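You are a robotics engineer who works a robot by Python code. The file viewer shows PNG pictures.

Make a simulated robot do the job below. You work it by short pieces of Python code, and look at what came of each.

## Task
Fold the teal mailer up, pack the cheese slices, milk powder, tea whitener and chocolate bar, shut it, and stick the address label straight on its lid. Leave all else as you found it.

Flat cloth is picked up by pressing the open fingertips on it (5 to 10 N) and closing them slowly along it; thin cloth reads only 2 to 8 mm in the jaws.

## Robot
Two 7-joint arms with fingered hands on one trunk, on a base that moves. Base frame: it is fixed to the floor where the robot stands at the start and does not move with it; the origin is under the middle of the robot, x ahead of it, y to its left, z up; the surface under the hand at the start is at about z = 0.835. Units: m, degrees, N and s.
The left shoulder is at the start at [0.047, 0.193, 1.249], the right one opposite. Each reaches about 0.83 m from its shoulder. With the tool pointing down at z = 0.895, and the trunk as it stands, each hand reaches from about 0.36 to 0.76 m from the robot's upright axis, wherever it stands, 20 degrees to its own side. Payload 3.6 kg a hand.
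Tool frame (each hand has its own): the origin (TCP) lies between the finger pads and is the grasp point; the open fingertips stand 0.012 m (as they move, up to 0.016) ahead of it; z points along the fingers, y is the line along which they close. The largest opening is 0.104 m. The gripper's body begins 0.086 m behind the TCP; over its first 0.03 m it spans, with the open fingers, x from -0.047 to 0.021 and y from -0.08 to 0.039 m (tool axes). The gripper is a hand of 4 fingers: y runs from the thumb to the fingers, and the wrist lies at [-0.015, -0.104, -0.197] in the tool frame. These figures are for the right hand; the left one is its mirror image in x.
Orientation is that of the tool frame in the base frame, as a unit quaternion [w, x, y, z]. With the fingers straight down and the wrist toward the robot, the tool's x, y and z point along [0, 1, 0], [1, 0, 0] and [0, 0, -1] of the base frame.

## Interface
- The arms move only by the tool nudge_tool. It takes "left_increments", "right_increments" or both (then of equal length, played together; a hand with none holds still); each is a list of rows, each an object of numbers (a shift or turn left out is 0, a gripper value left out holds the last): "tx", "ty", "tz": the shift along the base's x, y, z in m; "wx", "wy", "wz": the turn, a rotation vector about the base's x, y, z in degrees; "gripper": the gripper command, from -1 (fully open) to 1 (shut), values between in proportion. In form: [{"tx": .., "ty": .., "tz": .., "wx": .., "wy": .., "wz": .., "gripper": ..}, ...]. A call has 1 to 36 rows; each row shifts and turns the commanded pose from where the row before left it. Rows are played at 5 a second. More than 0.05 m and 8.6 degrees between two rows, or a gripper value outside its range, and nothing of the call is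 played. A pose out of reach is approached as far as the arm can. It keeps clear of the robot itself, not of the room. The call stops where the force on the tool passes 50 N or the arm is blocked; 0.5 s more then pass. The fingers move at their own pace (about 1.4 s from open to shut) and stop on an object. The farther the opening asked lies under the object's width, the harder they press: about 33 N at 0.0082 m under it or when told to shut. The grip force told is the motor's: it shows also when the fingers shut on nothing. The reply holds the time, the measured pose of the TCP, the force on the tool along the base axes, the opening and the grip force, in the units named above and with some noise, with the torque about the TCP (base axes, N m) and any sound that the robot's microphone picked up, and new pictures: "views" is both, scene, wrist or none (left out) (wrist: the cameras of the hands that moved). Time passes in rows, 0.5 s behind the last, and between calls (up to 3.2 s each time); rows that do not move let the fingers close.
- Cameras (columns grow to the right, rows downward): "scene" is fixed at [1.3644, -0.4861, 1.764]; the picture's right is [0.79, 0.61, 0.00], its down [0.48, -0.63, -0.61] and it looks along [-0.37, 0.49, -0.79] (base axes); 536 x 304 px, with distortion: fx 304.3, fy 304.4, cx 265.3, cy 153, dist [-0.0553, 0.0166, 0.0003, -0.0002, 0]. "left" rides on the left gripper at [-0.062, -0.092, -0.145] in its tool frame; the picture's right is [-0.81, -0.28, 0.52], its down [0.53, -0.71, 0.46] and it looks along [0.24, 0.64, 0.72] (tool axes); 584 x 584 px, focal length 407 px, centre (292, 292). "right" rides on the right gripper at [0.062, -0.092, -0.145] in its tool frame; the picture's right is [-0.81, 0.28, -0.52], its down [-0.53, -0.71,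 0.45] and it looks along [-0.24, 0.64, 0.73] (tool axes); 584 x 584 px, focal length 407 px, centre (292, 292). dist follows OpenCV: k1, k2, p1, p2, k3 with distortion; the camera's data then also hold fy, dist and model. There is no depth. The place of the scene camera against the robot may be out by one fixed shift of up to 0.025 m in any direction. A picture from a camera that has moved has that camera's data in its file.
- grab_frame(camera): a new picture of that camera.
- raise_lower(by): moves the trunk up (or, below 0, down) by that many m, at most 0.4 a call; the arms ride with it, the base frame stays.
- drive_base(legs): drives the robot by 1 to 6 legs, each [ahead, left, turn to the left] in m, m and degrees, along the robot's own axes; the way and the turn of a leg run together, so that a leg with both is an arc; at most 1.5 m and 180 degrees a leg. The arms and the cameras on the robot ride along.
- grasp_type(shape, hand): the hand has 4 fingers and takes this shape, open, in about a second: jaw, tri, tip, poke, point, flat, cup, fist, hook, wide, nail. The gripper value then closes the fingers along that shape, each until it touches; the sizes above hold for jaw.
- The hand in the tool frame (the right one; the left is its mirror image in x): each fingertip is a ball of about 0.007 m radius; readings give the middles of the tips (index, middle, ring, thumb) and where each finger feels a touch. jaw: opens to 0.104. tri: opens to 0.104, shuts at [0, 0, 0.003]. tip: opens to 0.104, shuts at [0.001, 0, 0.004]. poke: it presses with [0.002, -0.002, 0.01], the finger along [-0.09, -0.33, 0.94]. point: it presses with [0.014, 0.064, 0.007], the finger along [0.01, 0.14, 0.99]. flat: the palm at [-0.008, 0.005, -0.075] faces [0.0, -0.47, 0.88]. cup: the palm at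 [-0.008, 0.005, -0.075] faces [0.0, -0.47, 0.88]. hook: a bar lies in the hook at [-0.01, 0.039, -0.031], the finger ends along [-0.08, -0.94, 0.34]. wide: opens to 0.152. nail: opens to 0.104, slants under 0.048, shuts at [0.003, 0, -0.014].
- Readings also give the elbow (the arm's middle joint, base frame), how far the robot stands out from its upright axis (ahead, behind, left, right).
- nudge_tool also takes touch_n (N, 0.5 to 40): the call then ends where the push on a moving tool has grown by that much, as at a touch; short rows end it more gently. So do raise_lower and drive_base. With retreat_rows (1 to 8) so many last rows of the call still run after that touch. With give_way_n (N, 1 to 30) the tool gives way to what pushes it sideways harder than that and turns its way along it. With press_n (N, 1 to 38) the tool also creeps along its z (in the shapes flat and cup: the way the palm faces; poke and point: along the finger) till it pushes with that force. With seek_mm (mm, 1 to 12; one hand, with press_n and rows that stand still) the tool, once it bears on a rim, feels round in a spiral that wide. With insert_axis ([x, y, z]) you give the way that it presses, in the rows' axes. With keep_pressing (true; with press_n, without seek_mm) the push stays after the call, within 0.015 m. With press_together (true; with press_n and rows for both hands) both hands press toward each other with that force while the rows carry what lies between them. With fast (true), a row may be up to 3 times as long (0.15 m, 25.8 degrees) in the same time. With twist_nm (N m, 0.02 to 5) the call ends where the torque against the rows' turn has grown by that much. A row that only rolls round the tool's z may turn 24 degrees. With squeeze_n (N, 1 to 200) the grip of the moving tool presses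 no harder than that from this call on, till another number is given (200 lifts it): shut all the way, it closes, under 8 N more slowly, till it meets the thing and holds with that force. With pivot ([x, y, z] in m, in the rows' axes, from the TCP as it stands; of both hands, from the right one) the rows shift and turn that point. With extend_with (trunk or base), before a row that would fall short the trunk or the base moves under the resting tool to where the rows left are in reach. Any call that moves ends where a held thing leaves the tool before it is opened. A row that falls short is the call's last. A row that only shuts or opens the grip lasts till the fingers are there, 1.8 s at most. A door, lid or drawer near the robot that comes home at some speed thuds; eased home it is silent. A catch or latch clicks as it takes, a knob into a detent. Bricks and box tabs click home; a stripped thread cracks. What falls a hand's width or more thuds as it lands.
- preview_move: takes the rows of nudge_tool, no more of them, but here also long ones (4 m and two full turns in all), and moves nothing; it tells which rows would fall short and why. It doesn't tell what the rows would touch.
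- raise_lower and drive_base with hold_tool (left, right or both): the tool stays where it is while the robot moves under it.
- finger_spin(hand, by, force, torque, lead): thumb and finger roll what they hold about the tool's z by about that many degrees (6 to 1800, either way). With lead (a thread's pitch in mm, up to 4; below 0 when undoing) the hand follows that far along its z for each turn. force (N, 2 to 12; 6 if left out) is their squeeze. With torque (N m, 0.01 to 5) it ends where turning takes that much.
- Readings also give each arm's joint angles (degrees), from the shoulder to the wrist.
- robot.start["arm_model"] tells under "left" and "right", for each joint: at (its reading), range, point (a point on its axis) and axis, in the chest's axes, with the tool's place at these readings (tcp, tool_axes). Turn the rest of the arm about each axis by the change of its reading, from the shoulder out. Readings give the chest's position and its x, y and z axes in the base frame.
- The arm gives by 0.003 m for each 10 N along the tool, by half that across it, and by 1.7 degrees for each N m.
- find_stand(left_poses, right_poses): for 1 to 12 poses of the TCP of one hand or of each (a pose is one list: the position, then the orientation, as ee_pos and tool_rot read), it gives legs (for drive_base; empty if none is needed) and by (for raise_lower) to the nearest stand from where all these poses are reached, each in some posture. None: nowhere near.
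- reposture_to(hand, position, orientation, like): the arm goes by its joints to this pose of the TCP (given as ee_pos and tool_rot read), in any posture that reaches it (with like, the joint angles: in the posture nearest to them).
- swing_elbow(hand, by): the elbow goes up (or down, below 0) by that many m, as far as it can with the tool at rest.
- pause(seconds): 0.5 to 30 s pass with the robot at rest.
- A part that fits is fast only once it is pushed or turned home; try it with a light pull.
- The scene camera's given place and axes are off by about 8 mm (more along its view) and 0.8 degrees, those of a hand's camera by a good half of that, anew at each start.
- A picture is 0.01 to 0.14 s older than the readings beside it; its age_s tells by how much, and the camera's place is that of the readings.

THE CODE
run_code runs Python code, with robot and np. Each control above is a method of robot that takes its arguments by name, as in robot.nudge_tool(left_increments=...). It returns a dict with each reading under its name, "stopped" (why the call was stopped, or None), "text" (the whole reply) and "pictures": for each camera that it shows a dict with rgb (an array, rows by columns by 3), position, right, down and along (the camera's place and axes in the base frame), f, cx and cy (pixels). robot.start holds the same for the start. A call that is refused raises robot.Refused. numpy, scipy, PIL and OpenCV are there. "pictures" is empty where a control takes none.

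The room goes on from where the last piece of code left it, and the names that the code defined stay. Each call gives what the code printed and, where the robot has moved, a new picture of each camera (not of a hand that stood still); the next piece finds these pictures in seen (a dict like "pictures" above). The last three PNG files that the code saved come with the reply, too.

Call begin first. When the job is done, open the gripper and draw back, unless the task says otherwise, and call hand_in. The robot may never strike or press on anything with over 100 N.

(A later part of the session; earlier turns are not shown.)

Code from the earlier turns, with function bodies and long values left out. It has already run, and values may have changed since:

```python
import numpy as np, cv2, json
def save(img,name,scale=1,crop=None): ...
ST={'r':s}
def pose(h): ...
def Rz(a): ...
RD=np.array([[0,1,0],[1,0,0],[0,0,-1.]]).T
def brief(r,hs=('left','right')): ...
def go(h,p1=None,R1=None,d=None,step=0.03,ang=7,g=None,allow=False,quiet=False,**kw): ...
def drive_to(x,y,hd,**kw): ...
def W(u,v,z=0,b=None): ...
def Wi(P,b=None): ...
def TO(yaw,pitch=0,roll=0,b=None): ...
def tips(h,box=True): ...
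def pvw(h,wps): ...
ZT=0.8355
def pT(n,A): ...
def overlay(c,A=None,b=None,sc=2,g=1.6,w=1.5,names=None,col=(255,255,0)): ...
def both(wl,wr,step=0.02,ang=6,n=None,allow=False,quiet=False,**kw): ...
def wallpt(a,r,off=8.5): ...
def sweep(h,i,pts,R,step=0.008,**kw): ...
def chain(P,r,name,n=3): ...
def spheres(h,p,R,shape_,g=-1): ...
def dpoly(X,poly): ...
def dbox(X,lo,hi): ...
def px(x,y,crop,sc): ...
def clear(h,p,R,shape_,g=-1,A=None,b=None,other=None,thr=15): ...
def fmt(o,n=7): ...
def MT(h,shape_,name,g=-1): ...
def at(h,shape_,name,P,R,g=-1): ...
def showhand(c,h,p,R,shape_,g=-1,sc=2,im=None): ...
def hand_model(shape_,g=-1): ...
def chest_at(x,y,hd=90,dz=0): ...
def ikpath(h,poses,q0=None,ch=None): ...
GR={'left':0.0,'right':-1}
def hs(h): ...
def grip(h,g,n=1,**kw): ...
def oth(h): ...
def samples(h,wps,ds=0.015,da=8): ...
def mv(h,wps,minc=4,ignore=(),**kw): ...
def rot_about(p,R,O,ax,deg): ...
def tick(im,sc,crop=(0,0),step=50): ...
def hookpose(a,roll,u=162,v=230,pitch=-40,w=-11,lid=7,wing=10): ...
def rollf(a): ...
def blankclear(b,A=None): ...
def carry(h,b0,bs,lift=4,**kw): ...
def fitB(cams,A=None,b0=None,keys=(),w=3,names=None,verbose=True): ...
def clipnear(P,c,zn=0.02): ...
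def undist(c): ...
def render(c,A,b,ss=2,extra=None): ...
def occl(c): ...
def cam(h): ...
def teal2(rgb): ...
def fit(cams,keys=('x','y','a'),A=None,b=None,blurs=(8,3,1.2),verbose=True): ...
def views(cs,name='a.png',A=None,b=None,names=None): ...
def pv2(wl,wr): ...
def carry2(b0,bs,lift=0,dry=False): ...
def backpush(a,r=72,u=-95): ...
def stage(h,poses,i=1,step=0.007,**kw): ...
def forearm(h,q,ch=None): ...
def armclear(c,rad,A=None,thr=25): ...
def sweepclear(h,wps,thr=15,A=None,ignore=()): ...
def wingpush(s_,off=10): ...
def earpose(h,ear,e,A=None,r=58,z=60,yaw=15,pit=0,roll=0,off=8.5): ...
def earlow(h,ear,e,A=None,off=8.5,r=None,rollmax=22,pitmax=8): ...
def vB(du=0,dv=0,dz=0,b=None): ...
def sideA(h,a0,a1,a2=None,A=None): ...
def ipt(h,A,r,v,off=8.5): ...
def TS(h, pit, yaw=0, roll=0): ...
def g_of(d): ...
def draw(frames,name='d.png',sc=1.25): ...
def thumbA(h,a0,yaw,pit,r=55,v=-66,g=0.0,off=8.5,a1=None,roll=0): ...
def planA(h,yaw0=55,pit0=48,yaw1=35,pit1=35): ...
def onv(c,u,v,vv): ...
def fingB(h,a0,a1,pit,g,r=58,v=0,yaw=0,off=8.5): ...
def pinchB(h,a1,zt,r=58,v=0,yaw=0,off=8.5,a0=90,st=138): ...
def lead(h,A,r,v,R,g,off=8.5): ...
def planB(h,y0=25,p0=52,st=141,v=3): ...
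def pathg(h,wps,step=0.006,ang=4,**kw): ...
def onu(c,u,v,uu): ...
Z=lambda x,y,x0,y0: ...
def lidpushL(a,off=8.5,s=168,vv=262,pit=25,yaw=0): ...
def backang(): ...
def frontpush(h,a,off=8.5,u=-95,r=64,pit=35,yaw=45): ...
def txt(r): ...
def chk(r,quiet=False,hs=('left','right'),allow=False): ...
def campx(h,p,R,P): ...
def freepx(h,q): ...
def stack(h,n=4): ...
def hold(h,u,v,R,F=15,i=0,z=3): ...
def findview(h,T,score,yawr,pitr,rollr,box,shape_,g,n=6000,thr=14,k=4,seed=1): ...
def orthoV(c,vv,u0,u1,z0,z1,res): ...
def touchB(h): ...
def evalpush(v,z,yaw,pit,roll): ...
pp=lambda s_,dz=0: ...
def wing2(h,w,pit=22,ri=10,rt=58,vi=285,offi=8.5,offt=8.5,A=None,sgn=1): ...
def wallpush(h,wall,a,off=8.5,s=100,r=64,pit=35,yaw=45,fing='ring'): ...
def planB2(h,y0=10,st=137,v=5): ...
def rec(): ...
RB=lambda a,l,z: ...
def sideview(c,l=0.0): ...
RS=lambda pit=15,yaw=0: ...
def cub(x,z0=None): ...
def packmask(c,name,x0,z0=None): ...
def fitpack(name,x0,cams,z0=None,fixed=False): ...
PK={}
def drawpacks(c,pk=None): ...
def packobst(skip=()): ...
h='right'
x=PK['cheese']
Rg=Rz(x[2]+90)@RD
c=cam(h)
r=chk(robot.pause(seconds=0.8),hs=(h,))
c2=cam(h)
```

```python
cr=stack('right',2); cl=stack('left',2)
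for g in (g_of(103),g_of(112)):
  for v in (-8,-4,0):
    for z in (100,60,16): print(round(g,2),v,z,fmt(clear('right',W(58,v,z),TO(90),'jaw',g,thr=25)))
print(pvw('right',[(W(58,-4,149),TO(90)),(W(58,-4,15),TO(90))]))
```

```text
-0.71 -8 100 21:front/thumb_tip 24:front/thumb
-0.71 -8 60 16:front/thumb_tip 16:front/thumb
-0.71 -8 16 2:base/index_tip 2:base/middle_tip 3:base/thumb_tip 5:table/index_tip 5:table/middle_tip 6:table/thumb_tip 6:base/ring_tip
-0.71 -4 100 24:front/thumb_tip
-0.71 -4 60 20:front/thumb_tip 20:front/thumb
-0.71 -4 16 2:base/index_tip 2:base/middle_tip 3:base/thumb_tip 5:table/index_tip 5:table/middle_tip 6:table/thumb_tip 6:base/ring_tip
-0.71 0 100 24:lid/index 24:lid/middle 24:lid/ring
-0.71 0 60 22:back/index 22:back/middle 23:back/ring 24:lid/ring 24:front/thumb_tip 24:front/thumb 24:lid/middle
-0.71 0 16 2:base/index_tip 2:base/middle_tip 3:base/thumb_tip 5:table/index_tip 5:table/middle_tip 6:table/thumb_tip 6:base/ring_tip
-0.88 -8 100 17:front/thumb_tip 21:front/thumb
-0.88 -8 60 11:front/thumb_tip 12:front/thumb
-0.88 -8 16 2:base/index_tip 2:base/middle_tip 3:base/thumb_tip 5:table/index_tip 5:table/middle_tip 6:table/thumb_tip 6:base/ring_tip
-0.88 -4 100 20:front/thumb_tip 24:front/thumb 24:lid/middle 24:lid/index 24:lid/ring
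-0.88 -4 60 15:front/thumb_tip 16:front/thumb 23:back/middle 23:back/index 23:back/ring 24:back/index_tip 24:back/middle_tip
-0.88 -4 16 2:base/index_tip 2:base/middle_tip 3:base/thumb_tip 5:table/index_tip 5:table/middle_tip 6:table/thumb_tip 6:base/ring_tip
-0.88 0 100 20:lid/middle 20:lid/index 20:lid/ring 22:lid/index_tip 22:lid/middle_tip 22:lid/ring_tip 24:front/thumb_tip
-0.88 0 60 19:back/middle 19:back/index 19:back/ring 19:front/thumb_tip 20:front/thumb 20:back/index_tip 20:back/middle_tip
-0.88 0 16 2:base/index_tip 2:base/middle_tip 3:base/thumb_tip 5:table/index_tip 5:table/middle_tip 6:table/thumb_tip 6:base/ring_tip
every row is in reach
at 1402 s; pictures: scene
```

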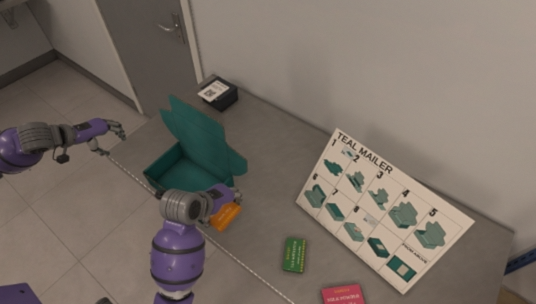

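```python
GR['right']=g_of(103)
mv('right',[(W(150,-20,149),TO(90)),(W(56,-2,149),TO(90)),(W(56,-2,115),TO(90))],step=0.015)
cr=stack('right',2); cl=stack('left',2)
views([cr,cl])
```

```text
right clear:
at 1405 s; pictures: scene, right, a.png
```

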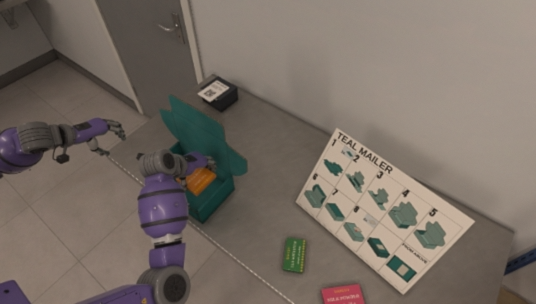

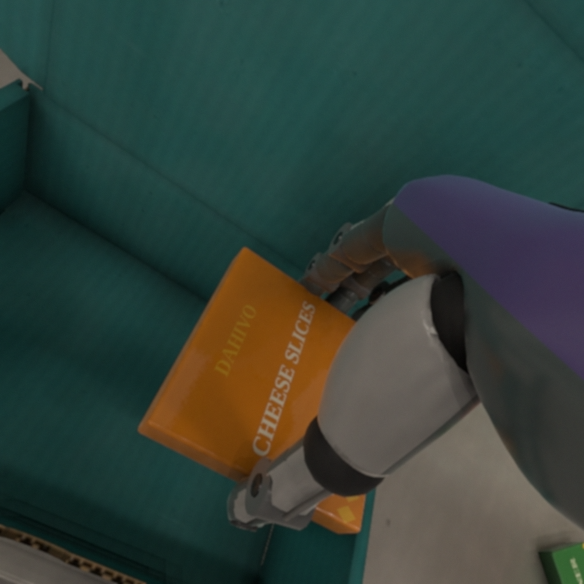

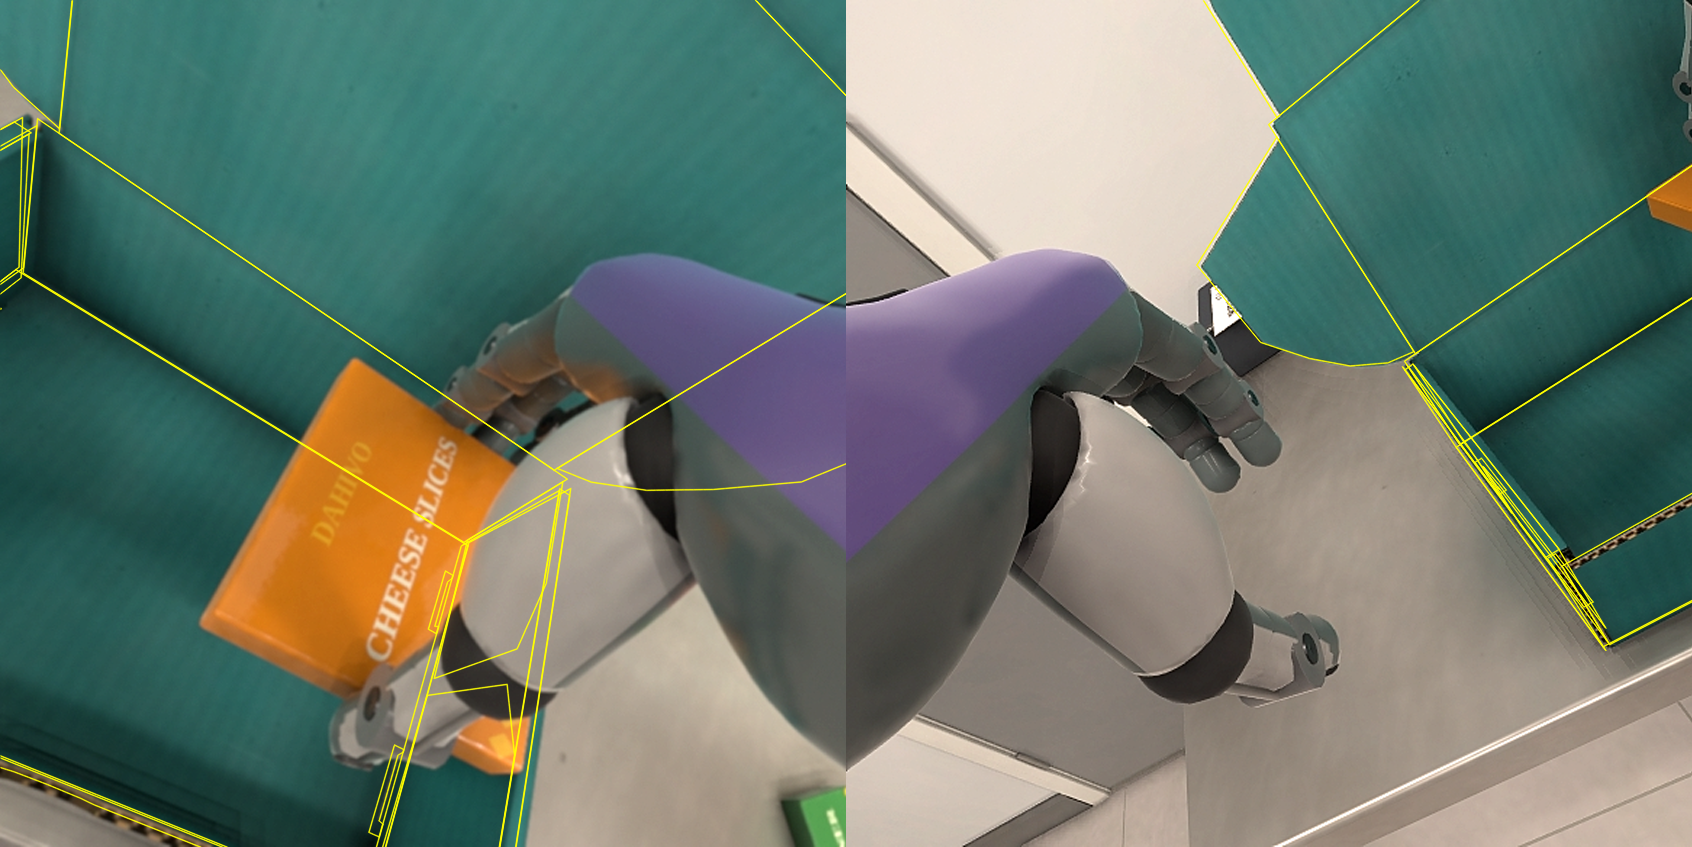

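```python
go(h,W(56,-2,28),TO(90),step=0.005,touch_n=3)
go(h,W(56,-2,8),TO(90),step=0.002,touch_n=2,allow=True)
print(Wi(pose(h)[0]),tips(h))
```

```text
R p [ 0.8501 -0.1916  0.865 ] F [1.6, 0.5, -0.5] T [0.0, 0.0, 0.0] w 0.0867 gf 12.1 J [58.3, 13.1, -47.8, 86.1, 11.0, -76.2, 43.8]
  > right_touch: [[0.0062, 0.045, 0.0016], [-0.0107, 0.0447, 0.0041], [-0.028, 0.0433, 0.0005], [-0.0007, -0.0461, -0.0002]]
  > right joints allow a turn about the tool's z of: [90.0, -100.0]
  > stops so far: 1
R p [ 0.8478 -0.1916  0.8486] F [0.1, 0.0, 0.6] T [0.03, -0.01, 0.0] w 0.0858 gf 12.2 J [57.3, 12.6, -48.2, 84.0, 9.8, -73.6, 44.1]
STOPPED: stopped in row 10 (right hand): the force on the tool changed by as much as was asked; the commanded pose now lies on the row's line, as far along as the tool got
  > right_touch: [[0.0055, 0.0436, 0.0022], [-0.01, 0.0453, 0.0059], [-0.0286, 0.0439, -0.0001], [0.0001, -0.0462, 0.0]]
  > right joints allow a turn about the tool's z of: [80.0, -100.0]
  > stops so far: 1
  > stopped in row 10 (right hand): the force on the tool changed by as much as was asked; the commanded pose now lies on the row's line, as far along as the tool got
[54.04959399 -2.38775819 13.1       ] [[ 47.3  46.7   8.3]
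 [ 65.3  46.2   9.7]
 [ 81.6  46.8  14.4]
 [ 54.3 -53.4   9.7]]
at 1412 s; pictures: scene, right
```

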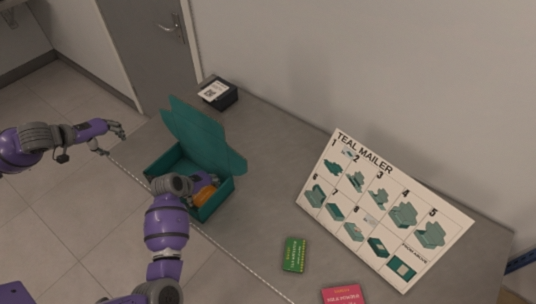

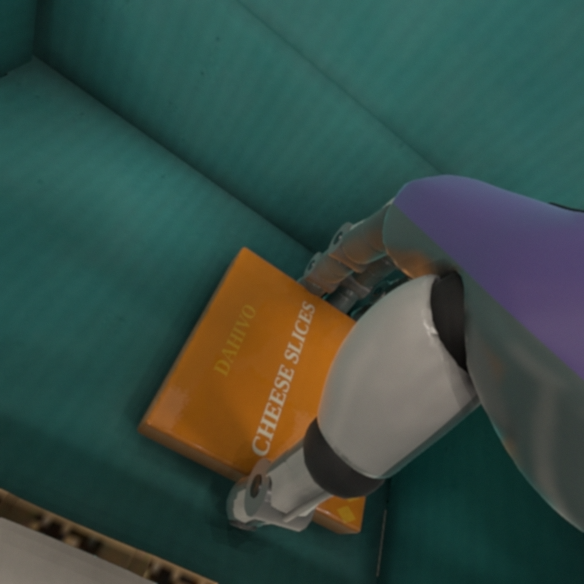

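```python
p0=pose(h)[0]
r=robot.nudge_tool(right_increments=[dict(tz=0.0012,gripper=-0.95),{'tx':0.0},{'tx':0.0}]); GR[h]=-0.95; chk(r,hs=(h,),allow=True); print(tips(h))
go(h,W(54,-2,30),TO(90),step=0.004,touch_n=3,quiet=True)
go(h,W(54,-6,140),TO(90),step=0.012)
PK['cheese']=np.r_[W(54,-2)[:2],2,90,89,13,ZT+0.003]
c=cam(h); save(drawpacks(c),'a.png')
```

```text
R p [ 0.8491 -0.1927  0.851 ] F [-0.3, 0.2, -0.4] T [0.01, -0.01, 0.02] w 0.0951 gf 0.1 J [57.2, 12.8, -48.1, 84.4, 10.0, -73.9, 44.0]
  > left_mean force: [-0.09, -0.15, 0.12]
  > right_mean force: [0.26, -0.19, -0.47]
  > right joints allow a turn about the tool's z of: [80.0, -100.0]
  > stops so far: 1
[[ 49.4  52.7  11.1]
 [ 65.7  53.6  11.9]
 [ 82.9  53.2  16.1]
 [ 55.1 -61.1  14.2]]
R p [ 0.8502 -0.1975  0.975 ] F [0.4, -0.6, -0.7] T [0.0, 0.0, 0.01] w 0.1017 gf 0.1 J [65.3, 12.3, -42.6, 96.4, 15.8, -93.1, 41.5]
  > right joints allow a turn about the tool's z of: [70.0, -120.0]
  > stops so far: 1
at 1416 s; pictures: scene, right, a.png
```

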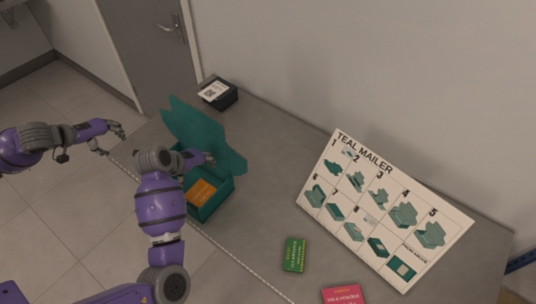

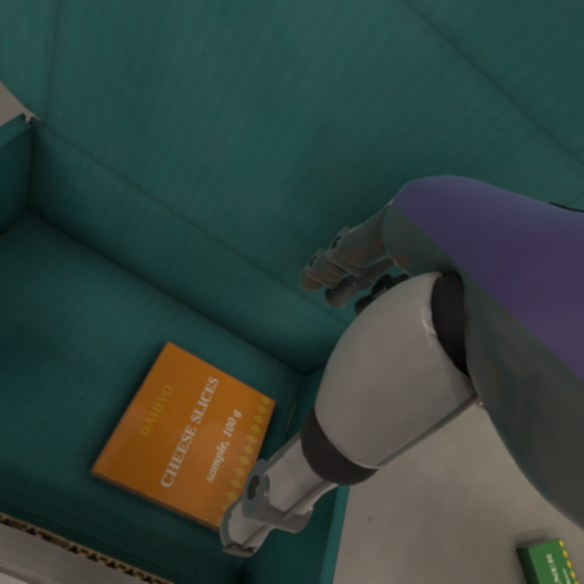

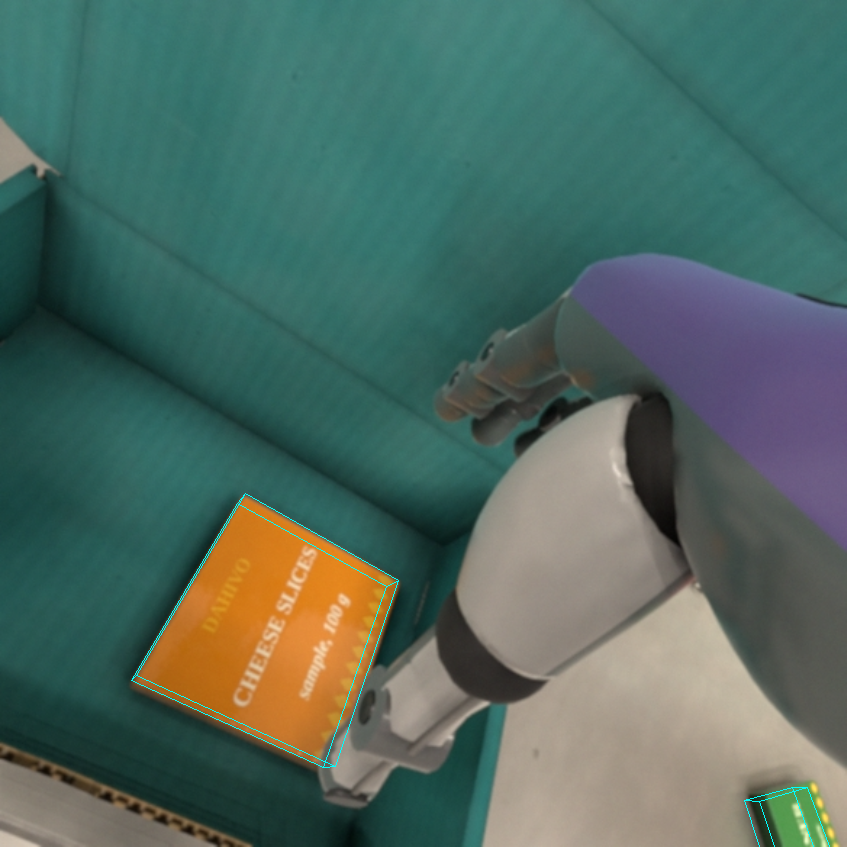

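```python
packobst(skip=('cheese',))
mv(h,[(W(100,-40,150),TO(90)),(W(190,-55,150),TO(90))],step=0.02)
drive_to(1.20,-0.76,90)
x=PK['milk']; Rg=Rz(x[2]+90)@RD
cs_=[cam(h)]
mv(h,[([x[0],x[1],ZT+0.11],Rg)],step=0.02); cs_.append(cam(h))
mv(h,[([x[0],x[1],ZT+0.05],Rg)],step=0.02); cs_.append(cam(h))
xm=fitpack('milk',x,cs_+[c2])
save(np.hstack([drawpacks(cs_[1],{'m':xm}),drawpacks(cs_[2],{'m':xm})]),'a.png')
```

```text
right clear: 
base [1.2159, -0.7625, 89.5] [0.6, 0.26, 0.497, 0.422]
right clear: 
right clear: 
milk 3 [  1.404   -0.192   44.769  105.8714  66.0078  18.5489] rms 7.13
at 1426 s; pictures: scene, right, left, a.png
```

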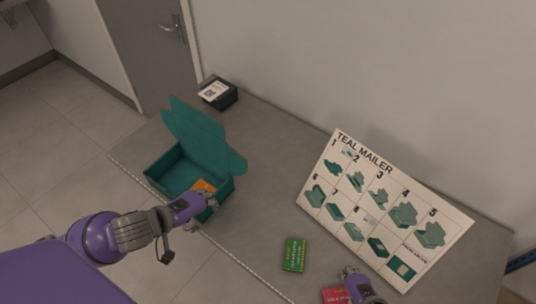

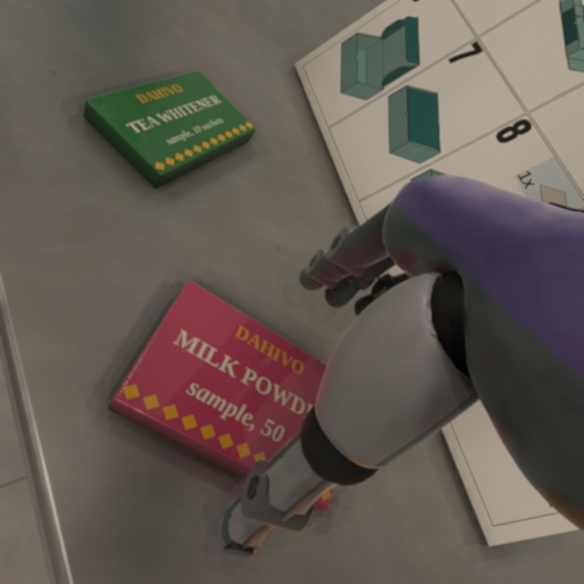

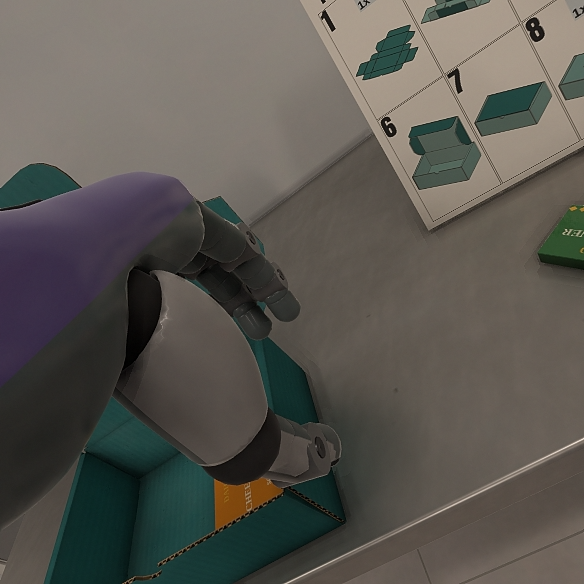

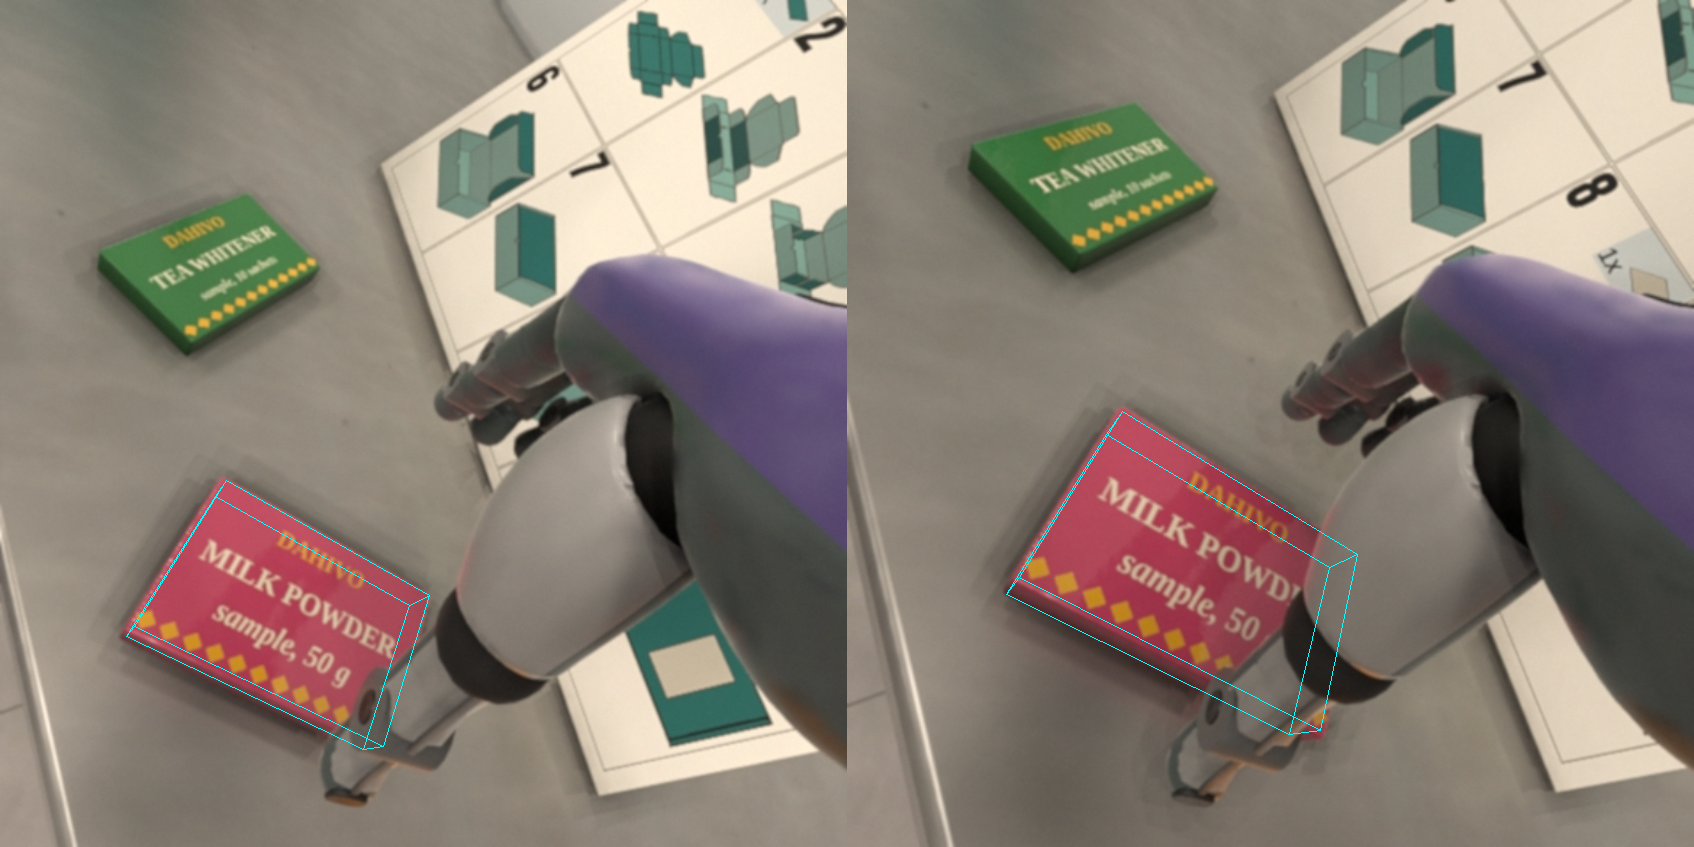

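```python
def pick(h,xy,Rg,gopen=None,sq=12,lift=0.014,z0=ZT):
    if gopen is not None: grip(h,gopen,1)
    go(h,[xy[0],xy[1],z0+0.026],Rg,step=0.008,touch_n=3,quiet=True)
    go(h,[xy[0],xy[1],z0+0.005],Rg,step=0.002,touch_n=2,allow=True,quiet=True)
    print('down',pose(h)[0],np.round((tips(h,False)-[0,0,z0])[:,2]*1000,1))
    go(h,d=[0,0,0.0012],quiet=True)
    r=grip(h,1,1,squeeze_n=sq); r=chk(robot.pause(seconds=0.8),hs=(h,))
    go(h,d=[0,0,lift],step=0.004,allow=True,quiet=True)
    r=chk(robot.pause(seconds=0.8),hs=(h,)); GR[h]=g_of(r[h+'_grip_width']*1000+15)
tea_views=cs_[:]
print('tea',fitpack('tea',PK['tea'],cs_))
pick(h,[1.4040,-0.1925],Rz(44.7+90)@RD,gopen=-0.75)
c2=cam(h)
```

```text
tea 2 [  1.2205  -0.1684 -61.6215  97.5848  57.7182  12.9946] rms 1.27
tea [  1.22052551  -0.16838431 -61.62149414  97.58481977  57.71816822
  12.99464507]
R p [ 1.4047 -0.1944  0.8476] F [-0.3, -0.2, 0.2] T [0.02, 0.03, 0.0] w 0.0898 gf 0.0 J [55.4, 31.5, -32.7, 76.8, 59.9, -62.4, -29.7]
STOPPED: stopped in row 10 (right hand): the force on the tool changed by as much as was asked; the commanded pose now lies on the row's line, as far along as the tool got
  > right_touch: [-, [-0.0082, 0.0537, 0.012], -, -]
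  > right joints allow a turn about the tool's z of: [160.0, -50.0]
  > stops so far: 1
  > stopped in row 10 (right hand): the force on the tool changed by as much as was asked; the commanded pose now lies on the row's line, as far along as the tool got
down [ 1.4047 -0.1944  0.8476] [ 8.9  8.  11.7  8.7]
R p [ 1.405  -0.1946  0.848 ] F [-0.7, 0.3, -0.8] T [0.01, 0.01, 0.01] w 0.0639 gf 11.9 J [55.5, 31.6, -32.7, 76.9, 59.8, -62.5, -29.6]
  > left_mean force: [-0.13, 0.01, 0.2]
  > right_mean force: [-0.12, 0.34, 0.05]
  > right_touch: [[0.0057, 0.0321, 0.004], [-0.011, 0.0307, 0.0036], [-0.0271, 0.0303, -0.0001], [0.0009, -0.0388, 0.0034]]
  > stops so far: 1
R p [ 1.4051 -0.1925  0.862 ] F [0.6, 0.8, -0.1] T [-0.03, 0.02, 0.02] w 0.0631 gf 12.3 J [56.4, 32.1, -32.5, 78.3, 59.9, -64.2, -28.3]
  > left_mean force: [0.02, 0.07, -0.06]
  > right_mean force: [-0.06, -0.11, -0.62]
  > right_touch: [[0.0057, 0.0313, 0.004], [-0.0113, 0.0308, 0.0041], [-0.0283, 0.0306, -0.0002], [0.0001, -0.0387, 0.0031]]
  > stops so far: 1
at 1435 s; pictures: scene, right
```

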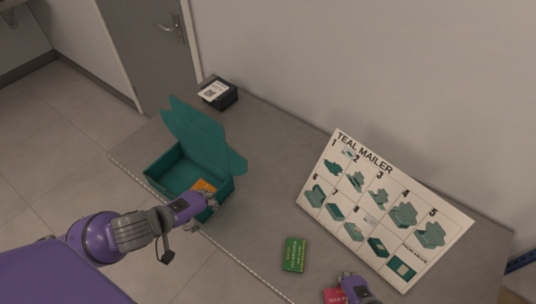

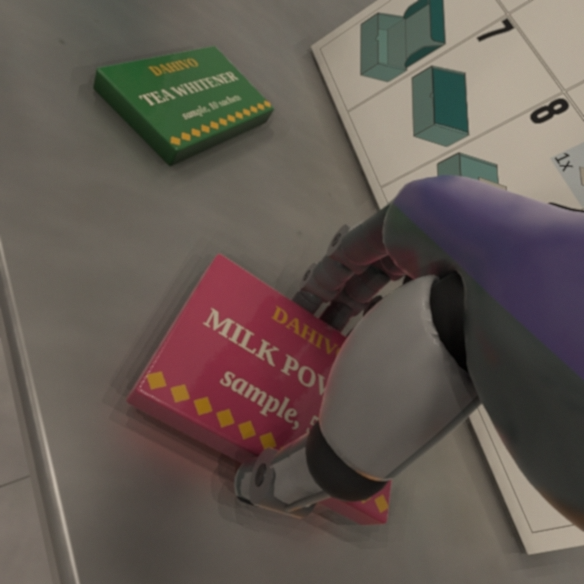

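```python
p,R=pose(h)
im=drawpacks(c2,{'m':np.r_[p[:2]+(R@[0,-0.004,0])[:2],44.7,110,70,16,p[2]-0.0125]}); save(im,'a.png')
go(h,[1.405,-0.21,0.90],Rz(134.7)@RD,step=0.012,quiet=True)
go(h,[1.405,-0.24,0.985],TO(90),step=0.015,ang=4)
drive_to(0.72,-0.76,90)
brief(ST['r'])
print(Wi(pose('right')[0]),Wi(pose('left')[0]))
print(pvw('right',[(W(-52,2,149),TO(90)),(W(-52,2,15),TO(90))]))
```

```text
R p [ 1.4066 -0.2396  0.9867] F [-0.1, -0.4, -0.7] T [0.03, -0.01, 0.0] w 0.0644 gf 12.3 J [54.3, 34.3, -27.5, 113.9, 29.6, -92.4, 33.6]
  > right_touch: [[0.0046, 0.0319, 0.0034], [-0.0108, 0.0312, 0.0037], [-0.0273, 0.0307, -0.0005], [-0.0003, -0.0396, 0.0023]]
  > right joints allow a turn about the tool's z of: [40.0, -200.0]
  > stops so far: 1
base [0.7097, -0.7527, 89.5] [0.592, 0.26, 0.496, 0.433]
L p [ 0.4947 -0.2905  1.0294] F [0.4, -0.2, 0.4] T [0.0, -0.01, -0.02] w 0.0513 gf 0.1 J [37.9, 48.5, -17.6, 137.5, 25.1, -85.1, 43.3]
R p [ 0.895  -0.2342  0.987 ] F [0.8, 0.2, -0.9] T [0.0, 0.01, 0.03] w 0.0642 gf 11.8 J [54.3, 34.3, -27.5, 113.8, 29.7, -92.3, 33.5]
  > right_touch: [[0.0061, 0.0307, 0.0038], [-0.0107, 0.0306, 0.0038], [-0.0277, 0.031, 0.0002], [0.0002, -0.0389, 0.0033]]
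  > stops so far: 1
[ 99.73412247 -46.60906366 151.5       ] [-302.28686725  -88.90449869  193.9       ]
every row is in reach
at 1444 s; pictures: scene, right, left, a.png
```

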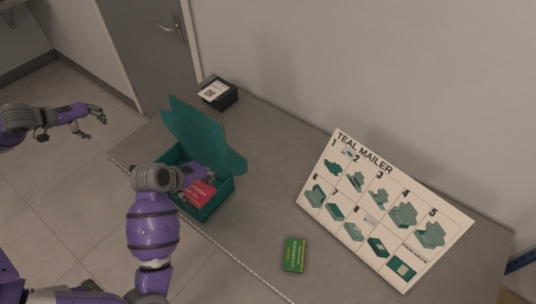

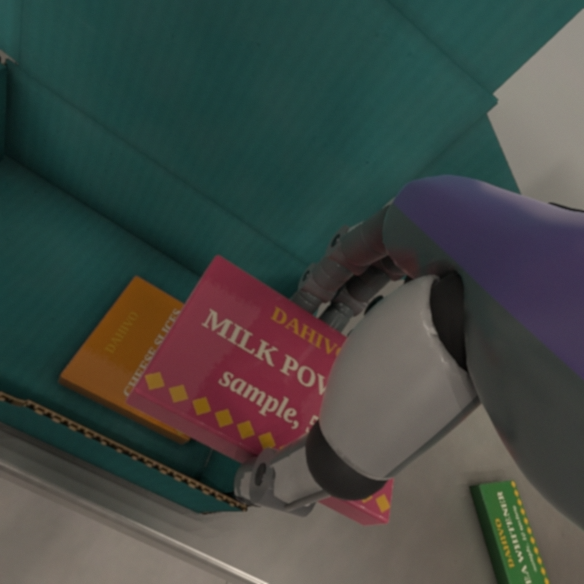

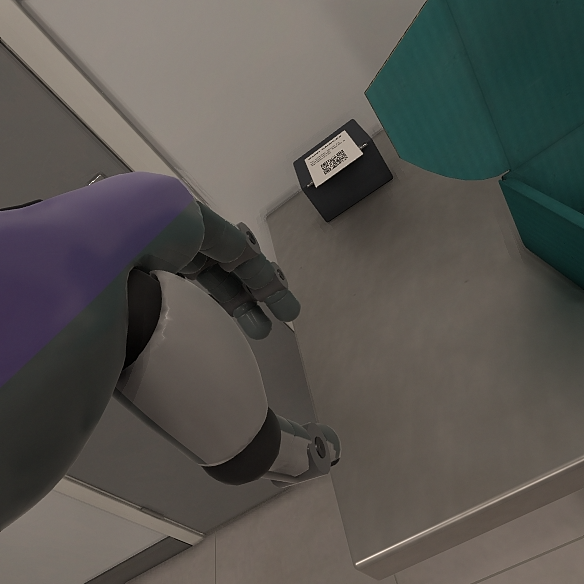

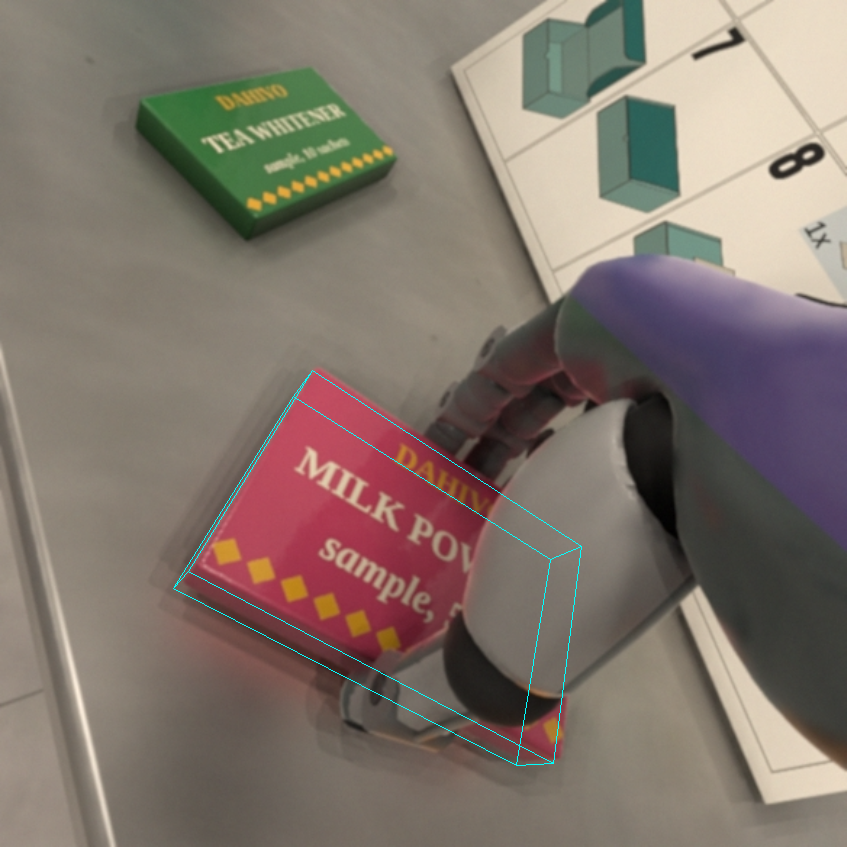

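```python
def place(h,u,v,ztop,gop,R=None,out=140):
    R=TO(90) if R is None else R
    mv(h,[(W(u,v,149),R),(W(u,v,112),R)],step=0.015)
    go(h,W(u,v,ztop+28),R,step=0.005,touch_n=2.5,quiet=True)
    go(h,W(u,v,ztop+4),R,step=0.002,touch_n=1.5,allow=True,quiet=True)
    print('down',np.round(Wi(pose(h)[0]),1),tips(h)[:,2])
def release(h,gop,R=None,out=140,dz=0.001):
    R=TO(90) if R is None else R
    r=robot.nudge_tool(**{h+'_increments':[dict(tz=dz,gripper=gop),{'tx':0.0},{'tx':0.0}]}); GR[h]=gop; chk(r,hs=(h,),allow=True)
    u,v,z=Wi(pose(h)[0])
    go(h,W(u,v,z+20),R,step=0.004,touch_n=3,quiet=True)
    go(h,W(u,v-4,out),R,step=0.012,quiet=True)
place(h,-51,4,3,-0.6)
c=cam(h)
```

```text
right clear: 
R p [ 0.7429 -0.1905  0.851 ] F [-0.3, -0.3, 1.2] T [0.0, 0.0, -0.02] w 0.0631 gf 11.5 J [56.3, 12.1, -46.1, 84.4, 9.4, -74.4, 42.1]
STOPPED: stopped in row 12 (right hand): the force on the tool changed by as much as was asked; the commanded pose now lies on the row's line, as far along as the tool got
  > right_touch: [[0.0052, 0.0309, 0.0041], [-0.0112, 0.0311, 0.0046], [-0.0271, 0.0305, -0.0006], [0.0003, -0.0391, 0.0036]]
  > right joints allow a turn about the tool's z of: [90.0, -100.0]
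  > stops so far: 1
  > stopped in row 12 (right hand): the force on the tool changed by as much as was asked; the commanded pose now lies on the row's line, as far along as the tool got
down [-50.7   2.4  15.5] [11.8 11.2 15.3 12.4]
at 1454 s; pictures: scene, right
```

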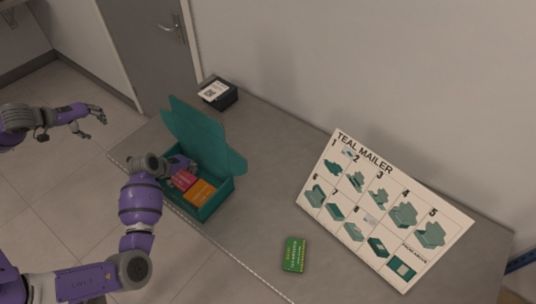

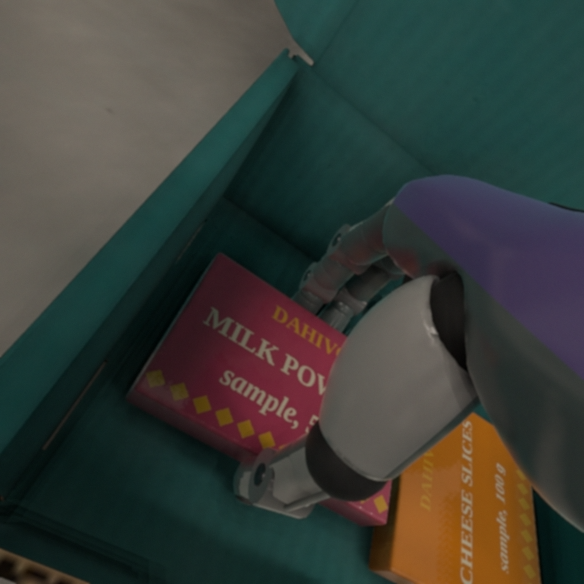

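```python
release(h,-0.7)
PK['milk']=np.r_[W(-50,-1.6)[:2],2,110,70,17,ZT+0.003]
c=cam(h); 
mv(h,[(W(0,-30,150),TO(90)),(W(140,-65,160),TO(90))],step=0.025)
PK['tea']=np.array([1.2205,-0.1684,-61.6,98,58,14.]); packobst(skip=('cheese','milk'))
drive_to(1.25,-0.76,90)
h='left'; x=PK['tea']; Rg=Rz(x[2]+90)@RD
grip(h,-0.6,1)
cs_=[cam(h)]
mv(h,[([x[0]-0.06,x[1]-0.05,ZT+0.15],Rz(55)@RD),([x[0],x[1],ZT+0.11],Rg)],step=0.02); cs_.append(cam(h))
mv(h,[([x[0],x[1],ZT+0.05],Rg)],step=0.02); cs_.append(cam(h))
save(np.hstack([drawpacks(c),drawpacks(cs_[2])]),'a.png')
```

```text
R p [ 0.7434 -0.1907  0.8524] F [0.1, -0.5, 0.1] T [-0.01, -0.07, -0.03] w 0.0867 gf 0.1 J [56.2, 12.2, -46.1, 84.8, 9.5, -74.7, 42.0]
  > left_mean force: [-0.18, 0.04, -0.01]
  > right_mean force: [-0.18, 0.29, 0.02]
  > right joints allow a turn about the tool's z of: [90.0, -100.0]
  > stops so far: 1
right clear: 
base [1.2578, -0.7627, 89.0] [0.586, 0.26, 0.497, 0.457]
left clear: 
left clear:
at 1472 s; pictures: scene, right, left, a.png
```

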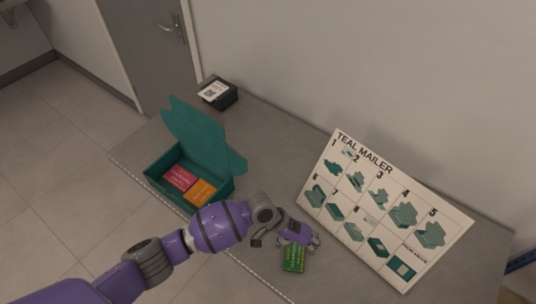

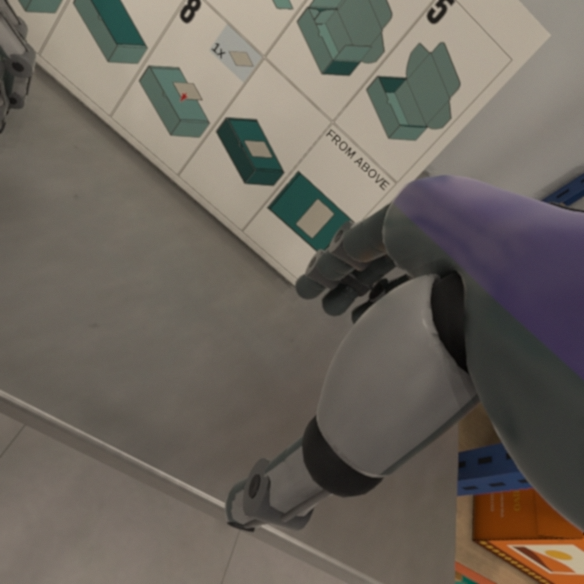

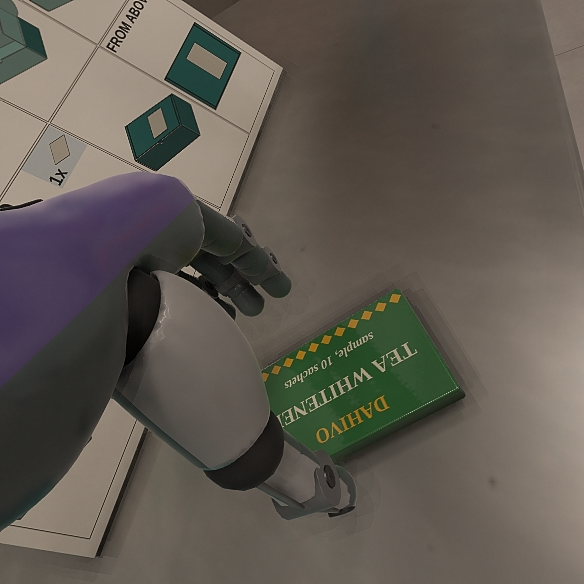

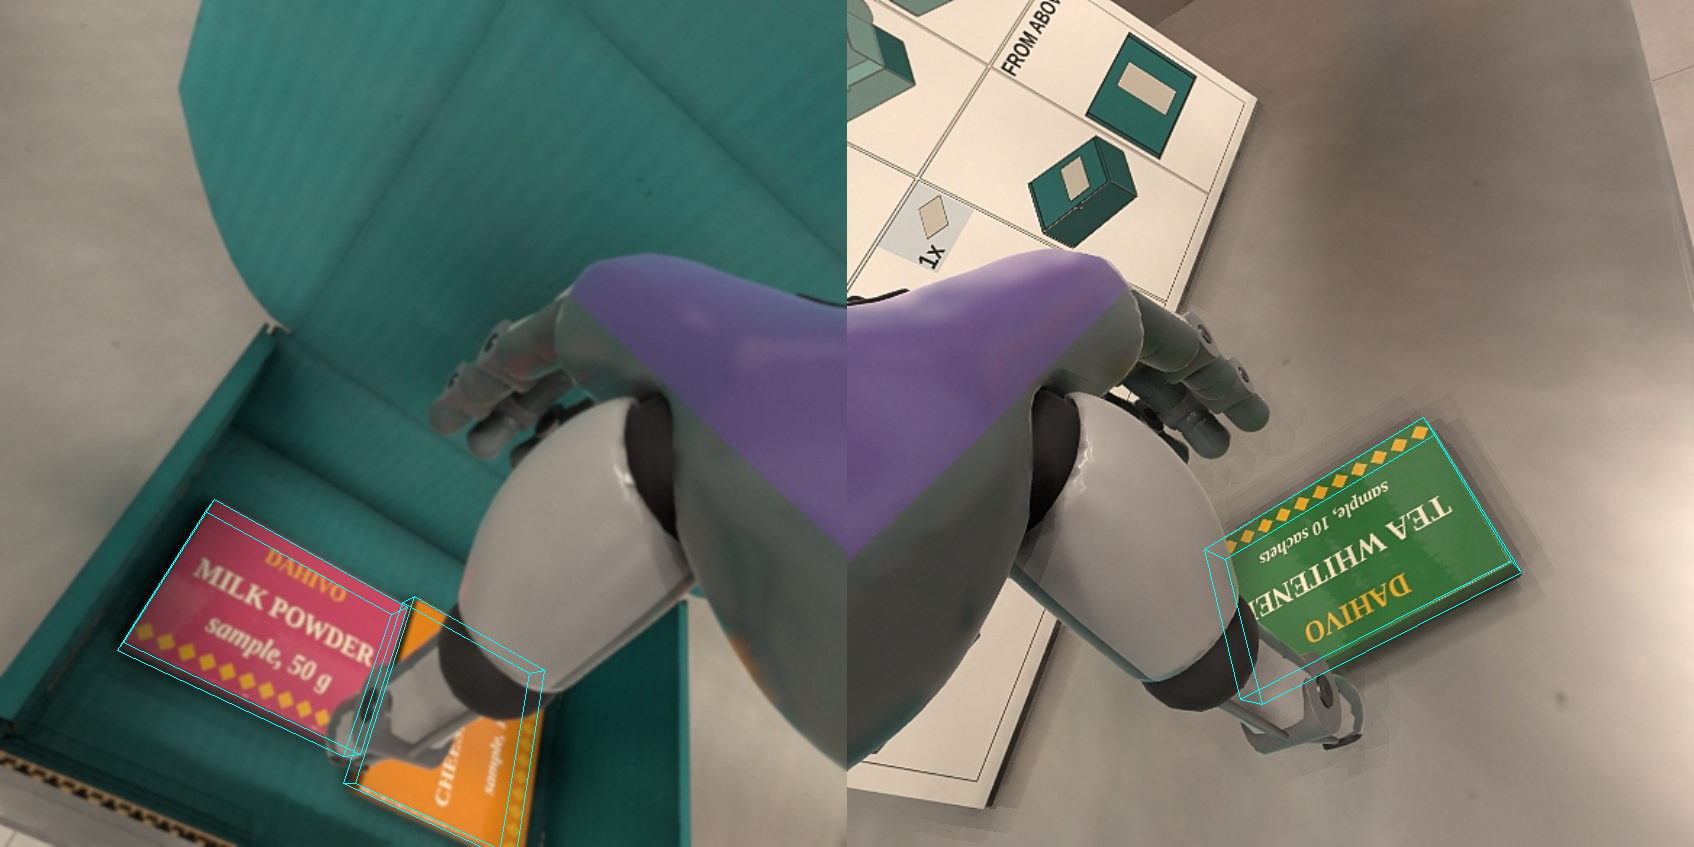

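```python
pick('left',[x[0],x[1]],Rg)
c2=cam(h)
```

```text
L p [ 1.2213 -0.1682  0.8462] F [0.0, -0.9, 0.9] T [0.0, -0.02, -0.01] w 0.0824 gf 0.1 J [67.6, 14.5, -42.0, 58.3, 61.6, -62.3, -40.9]
STOPPED: stopped in row 9 (left hand): the force on the tool changed by as much as was asked; the commanded pose now lies on the row's line, as far along as the tool got
  > left_touch: [-, [0.0068, 0.0488, 0.0117], -, -]
  > left joints allow a turn about the tool's z of: [20.0, -130.0]
  > stops so far: 1
  > stopped in row 9 (left hand): the force on the tool changed by as much as was asked; the commanded pose now lies on the row's line, as far along as the tool got
down [ 1.2213 -0.1682  0.8462] [ 7.1  6.8 10.4  7.9]
L p [ 1.2211 -0.1684  0.8477] F [-0.8, 0.5, 0.7] T [-0.02, 0.03, -0.01] w 0.0543 gf 11.7 J [67.7, 14.6, -42.1, 58.4, 61.6, -62.4, -40.8]
  > left_mean force: [-0.15, -0.09, 0.07]
  > left_touch: [[-0.006, 0.0303, 0.0043], [0.0115, 0.0293, 0.0026], [0.0278, 0.0291, -0.0001], [0.0005, -0.0296, 0.0035]]
  > right_mean force: [0.02, -0.06, 0.29]
  > stops so far: 1
L p [ 1.2217 -0.169   0.8613] F [-0.6, -0.6, -1.2] T [0.01, 0.03, 0.0] w 0.0539 gf 12.0 J [68.2, 15.2, -41.9, 60.8, 61.3, -64.0, -38.9]
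  > left_mean force: [0.01, 0.12, -0.67]
  > left_touch: [[-0.006, 0.029, 0.0039], [0.0118, 0.029, 0.0039], [0.0262, 0.029, 0.0002], [0.001, -0.0299, 0.0028]]
  > right_mean force: [-0.03, 0.08, 0.03]
  > stops so far: 1
at 1481 s; pictures: scene, left
```

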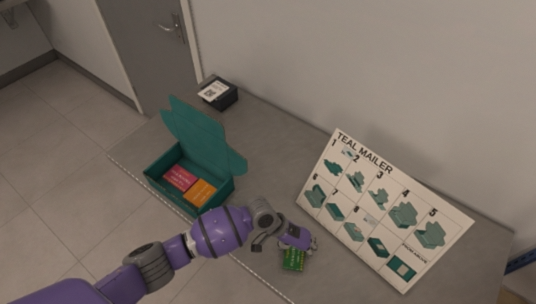

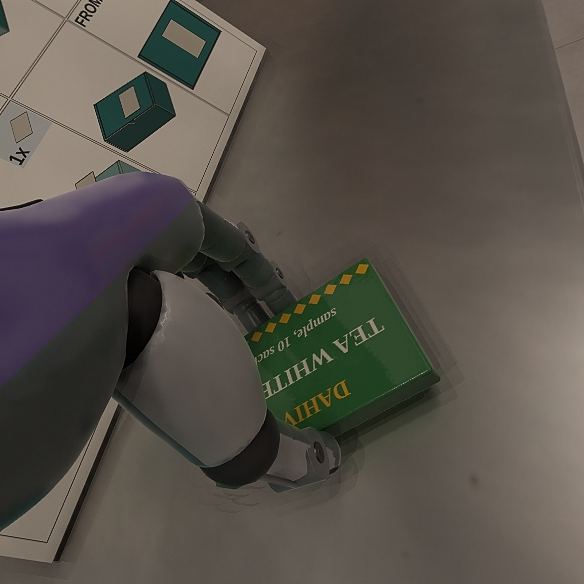

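```python
packobst(skip=('cheese','milk','tea'))
go(h,[1.21,-0.185,0.90],Rg,step=0.012,quiet=True)
mv(h,[([1.08,-0.24,0.985],TO(90))],step=0.015,ang=4)
drive_to(0.93,-0.76,90)
print(Wi(pose('right')[0]),Wi(pose('left')[0]))
place(h,-48,-1,20,-0.5)
c=cam(h)
```

```text
left clear: 
base [0.9379, -0.7652, 90.1] [0.592, 0.26, 0.433, 0.458]
[360.03513716 -76.91189773 159.5       ] [-49.08247    -50.21763773 146.5       ]
left clear: 
L p [ 0.7432 -0.1917  0.8658] F [0.2, -0.5, 0.9] T [-0.01, 0.03, 0.01] w 0.0539 gf 12.0 J [51.2, 28.8, -33.3, 91.0, 20.6, -71.3, 33.0]
STOPPED: stopped in row 10 (left hand): the force on the tool changed by as much as was asked; the commanded pose now lies on the row's line, as far along as the tool got
  > left_touch: [[-0.0061, 0.0289, 0.0036], [0.0112, 0.0289, 0.0031], [0.0275, 0.0289, -0.0005], [0.0001, -0.0304, 0.0037]]
  > left joints allow a turn about the tool's z of: [100.0, -110.0]
  > stops so far: 1
  > stopped in row 10 (left hand): the force on the tool changed by as much as was asked; the commanded pose now lies on the row's line, as far along as the tool got
down [-50.5   1.2  30.3] [26.3 26.8 30.7 26.9]
at 1498 s; pictures: scene, right, left
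```

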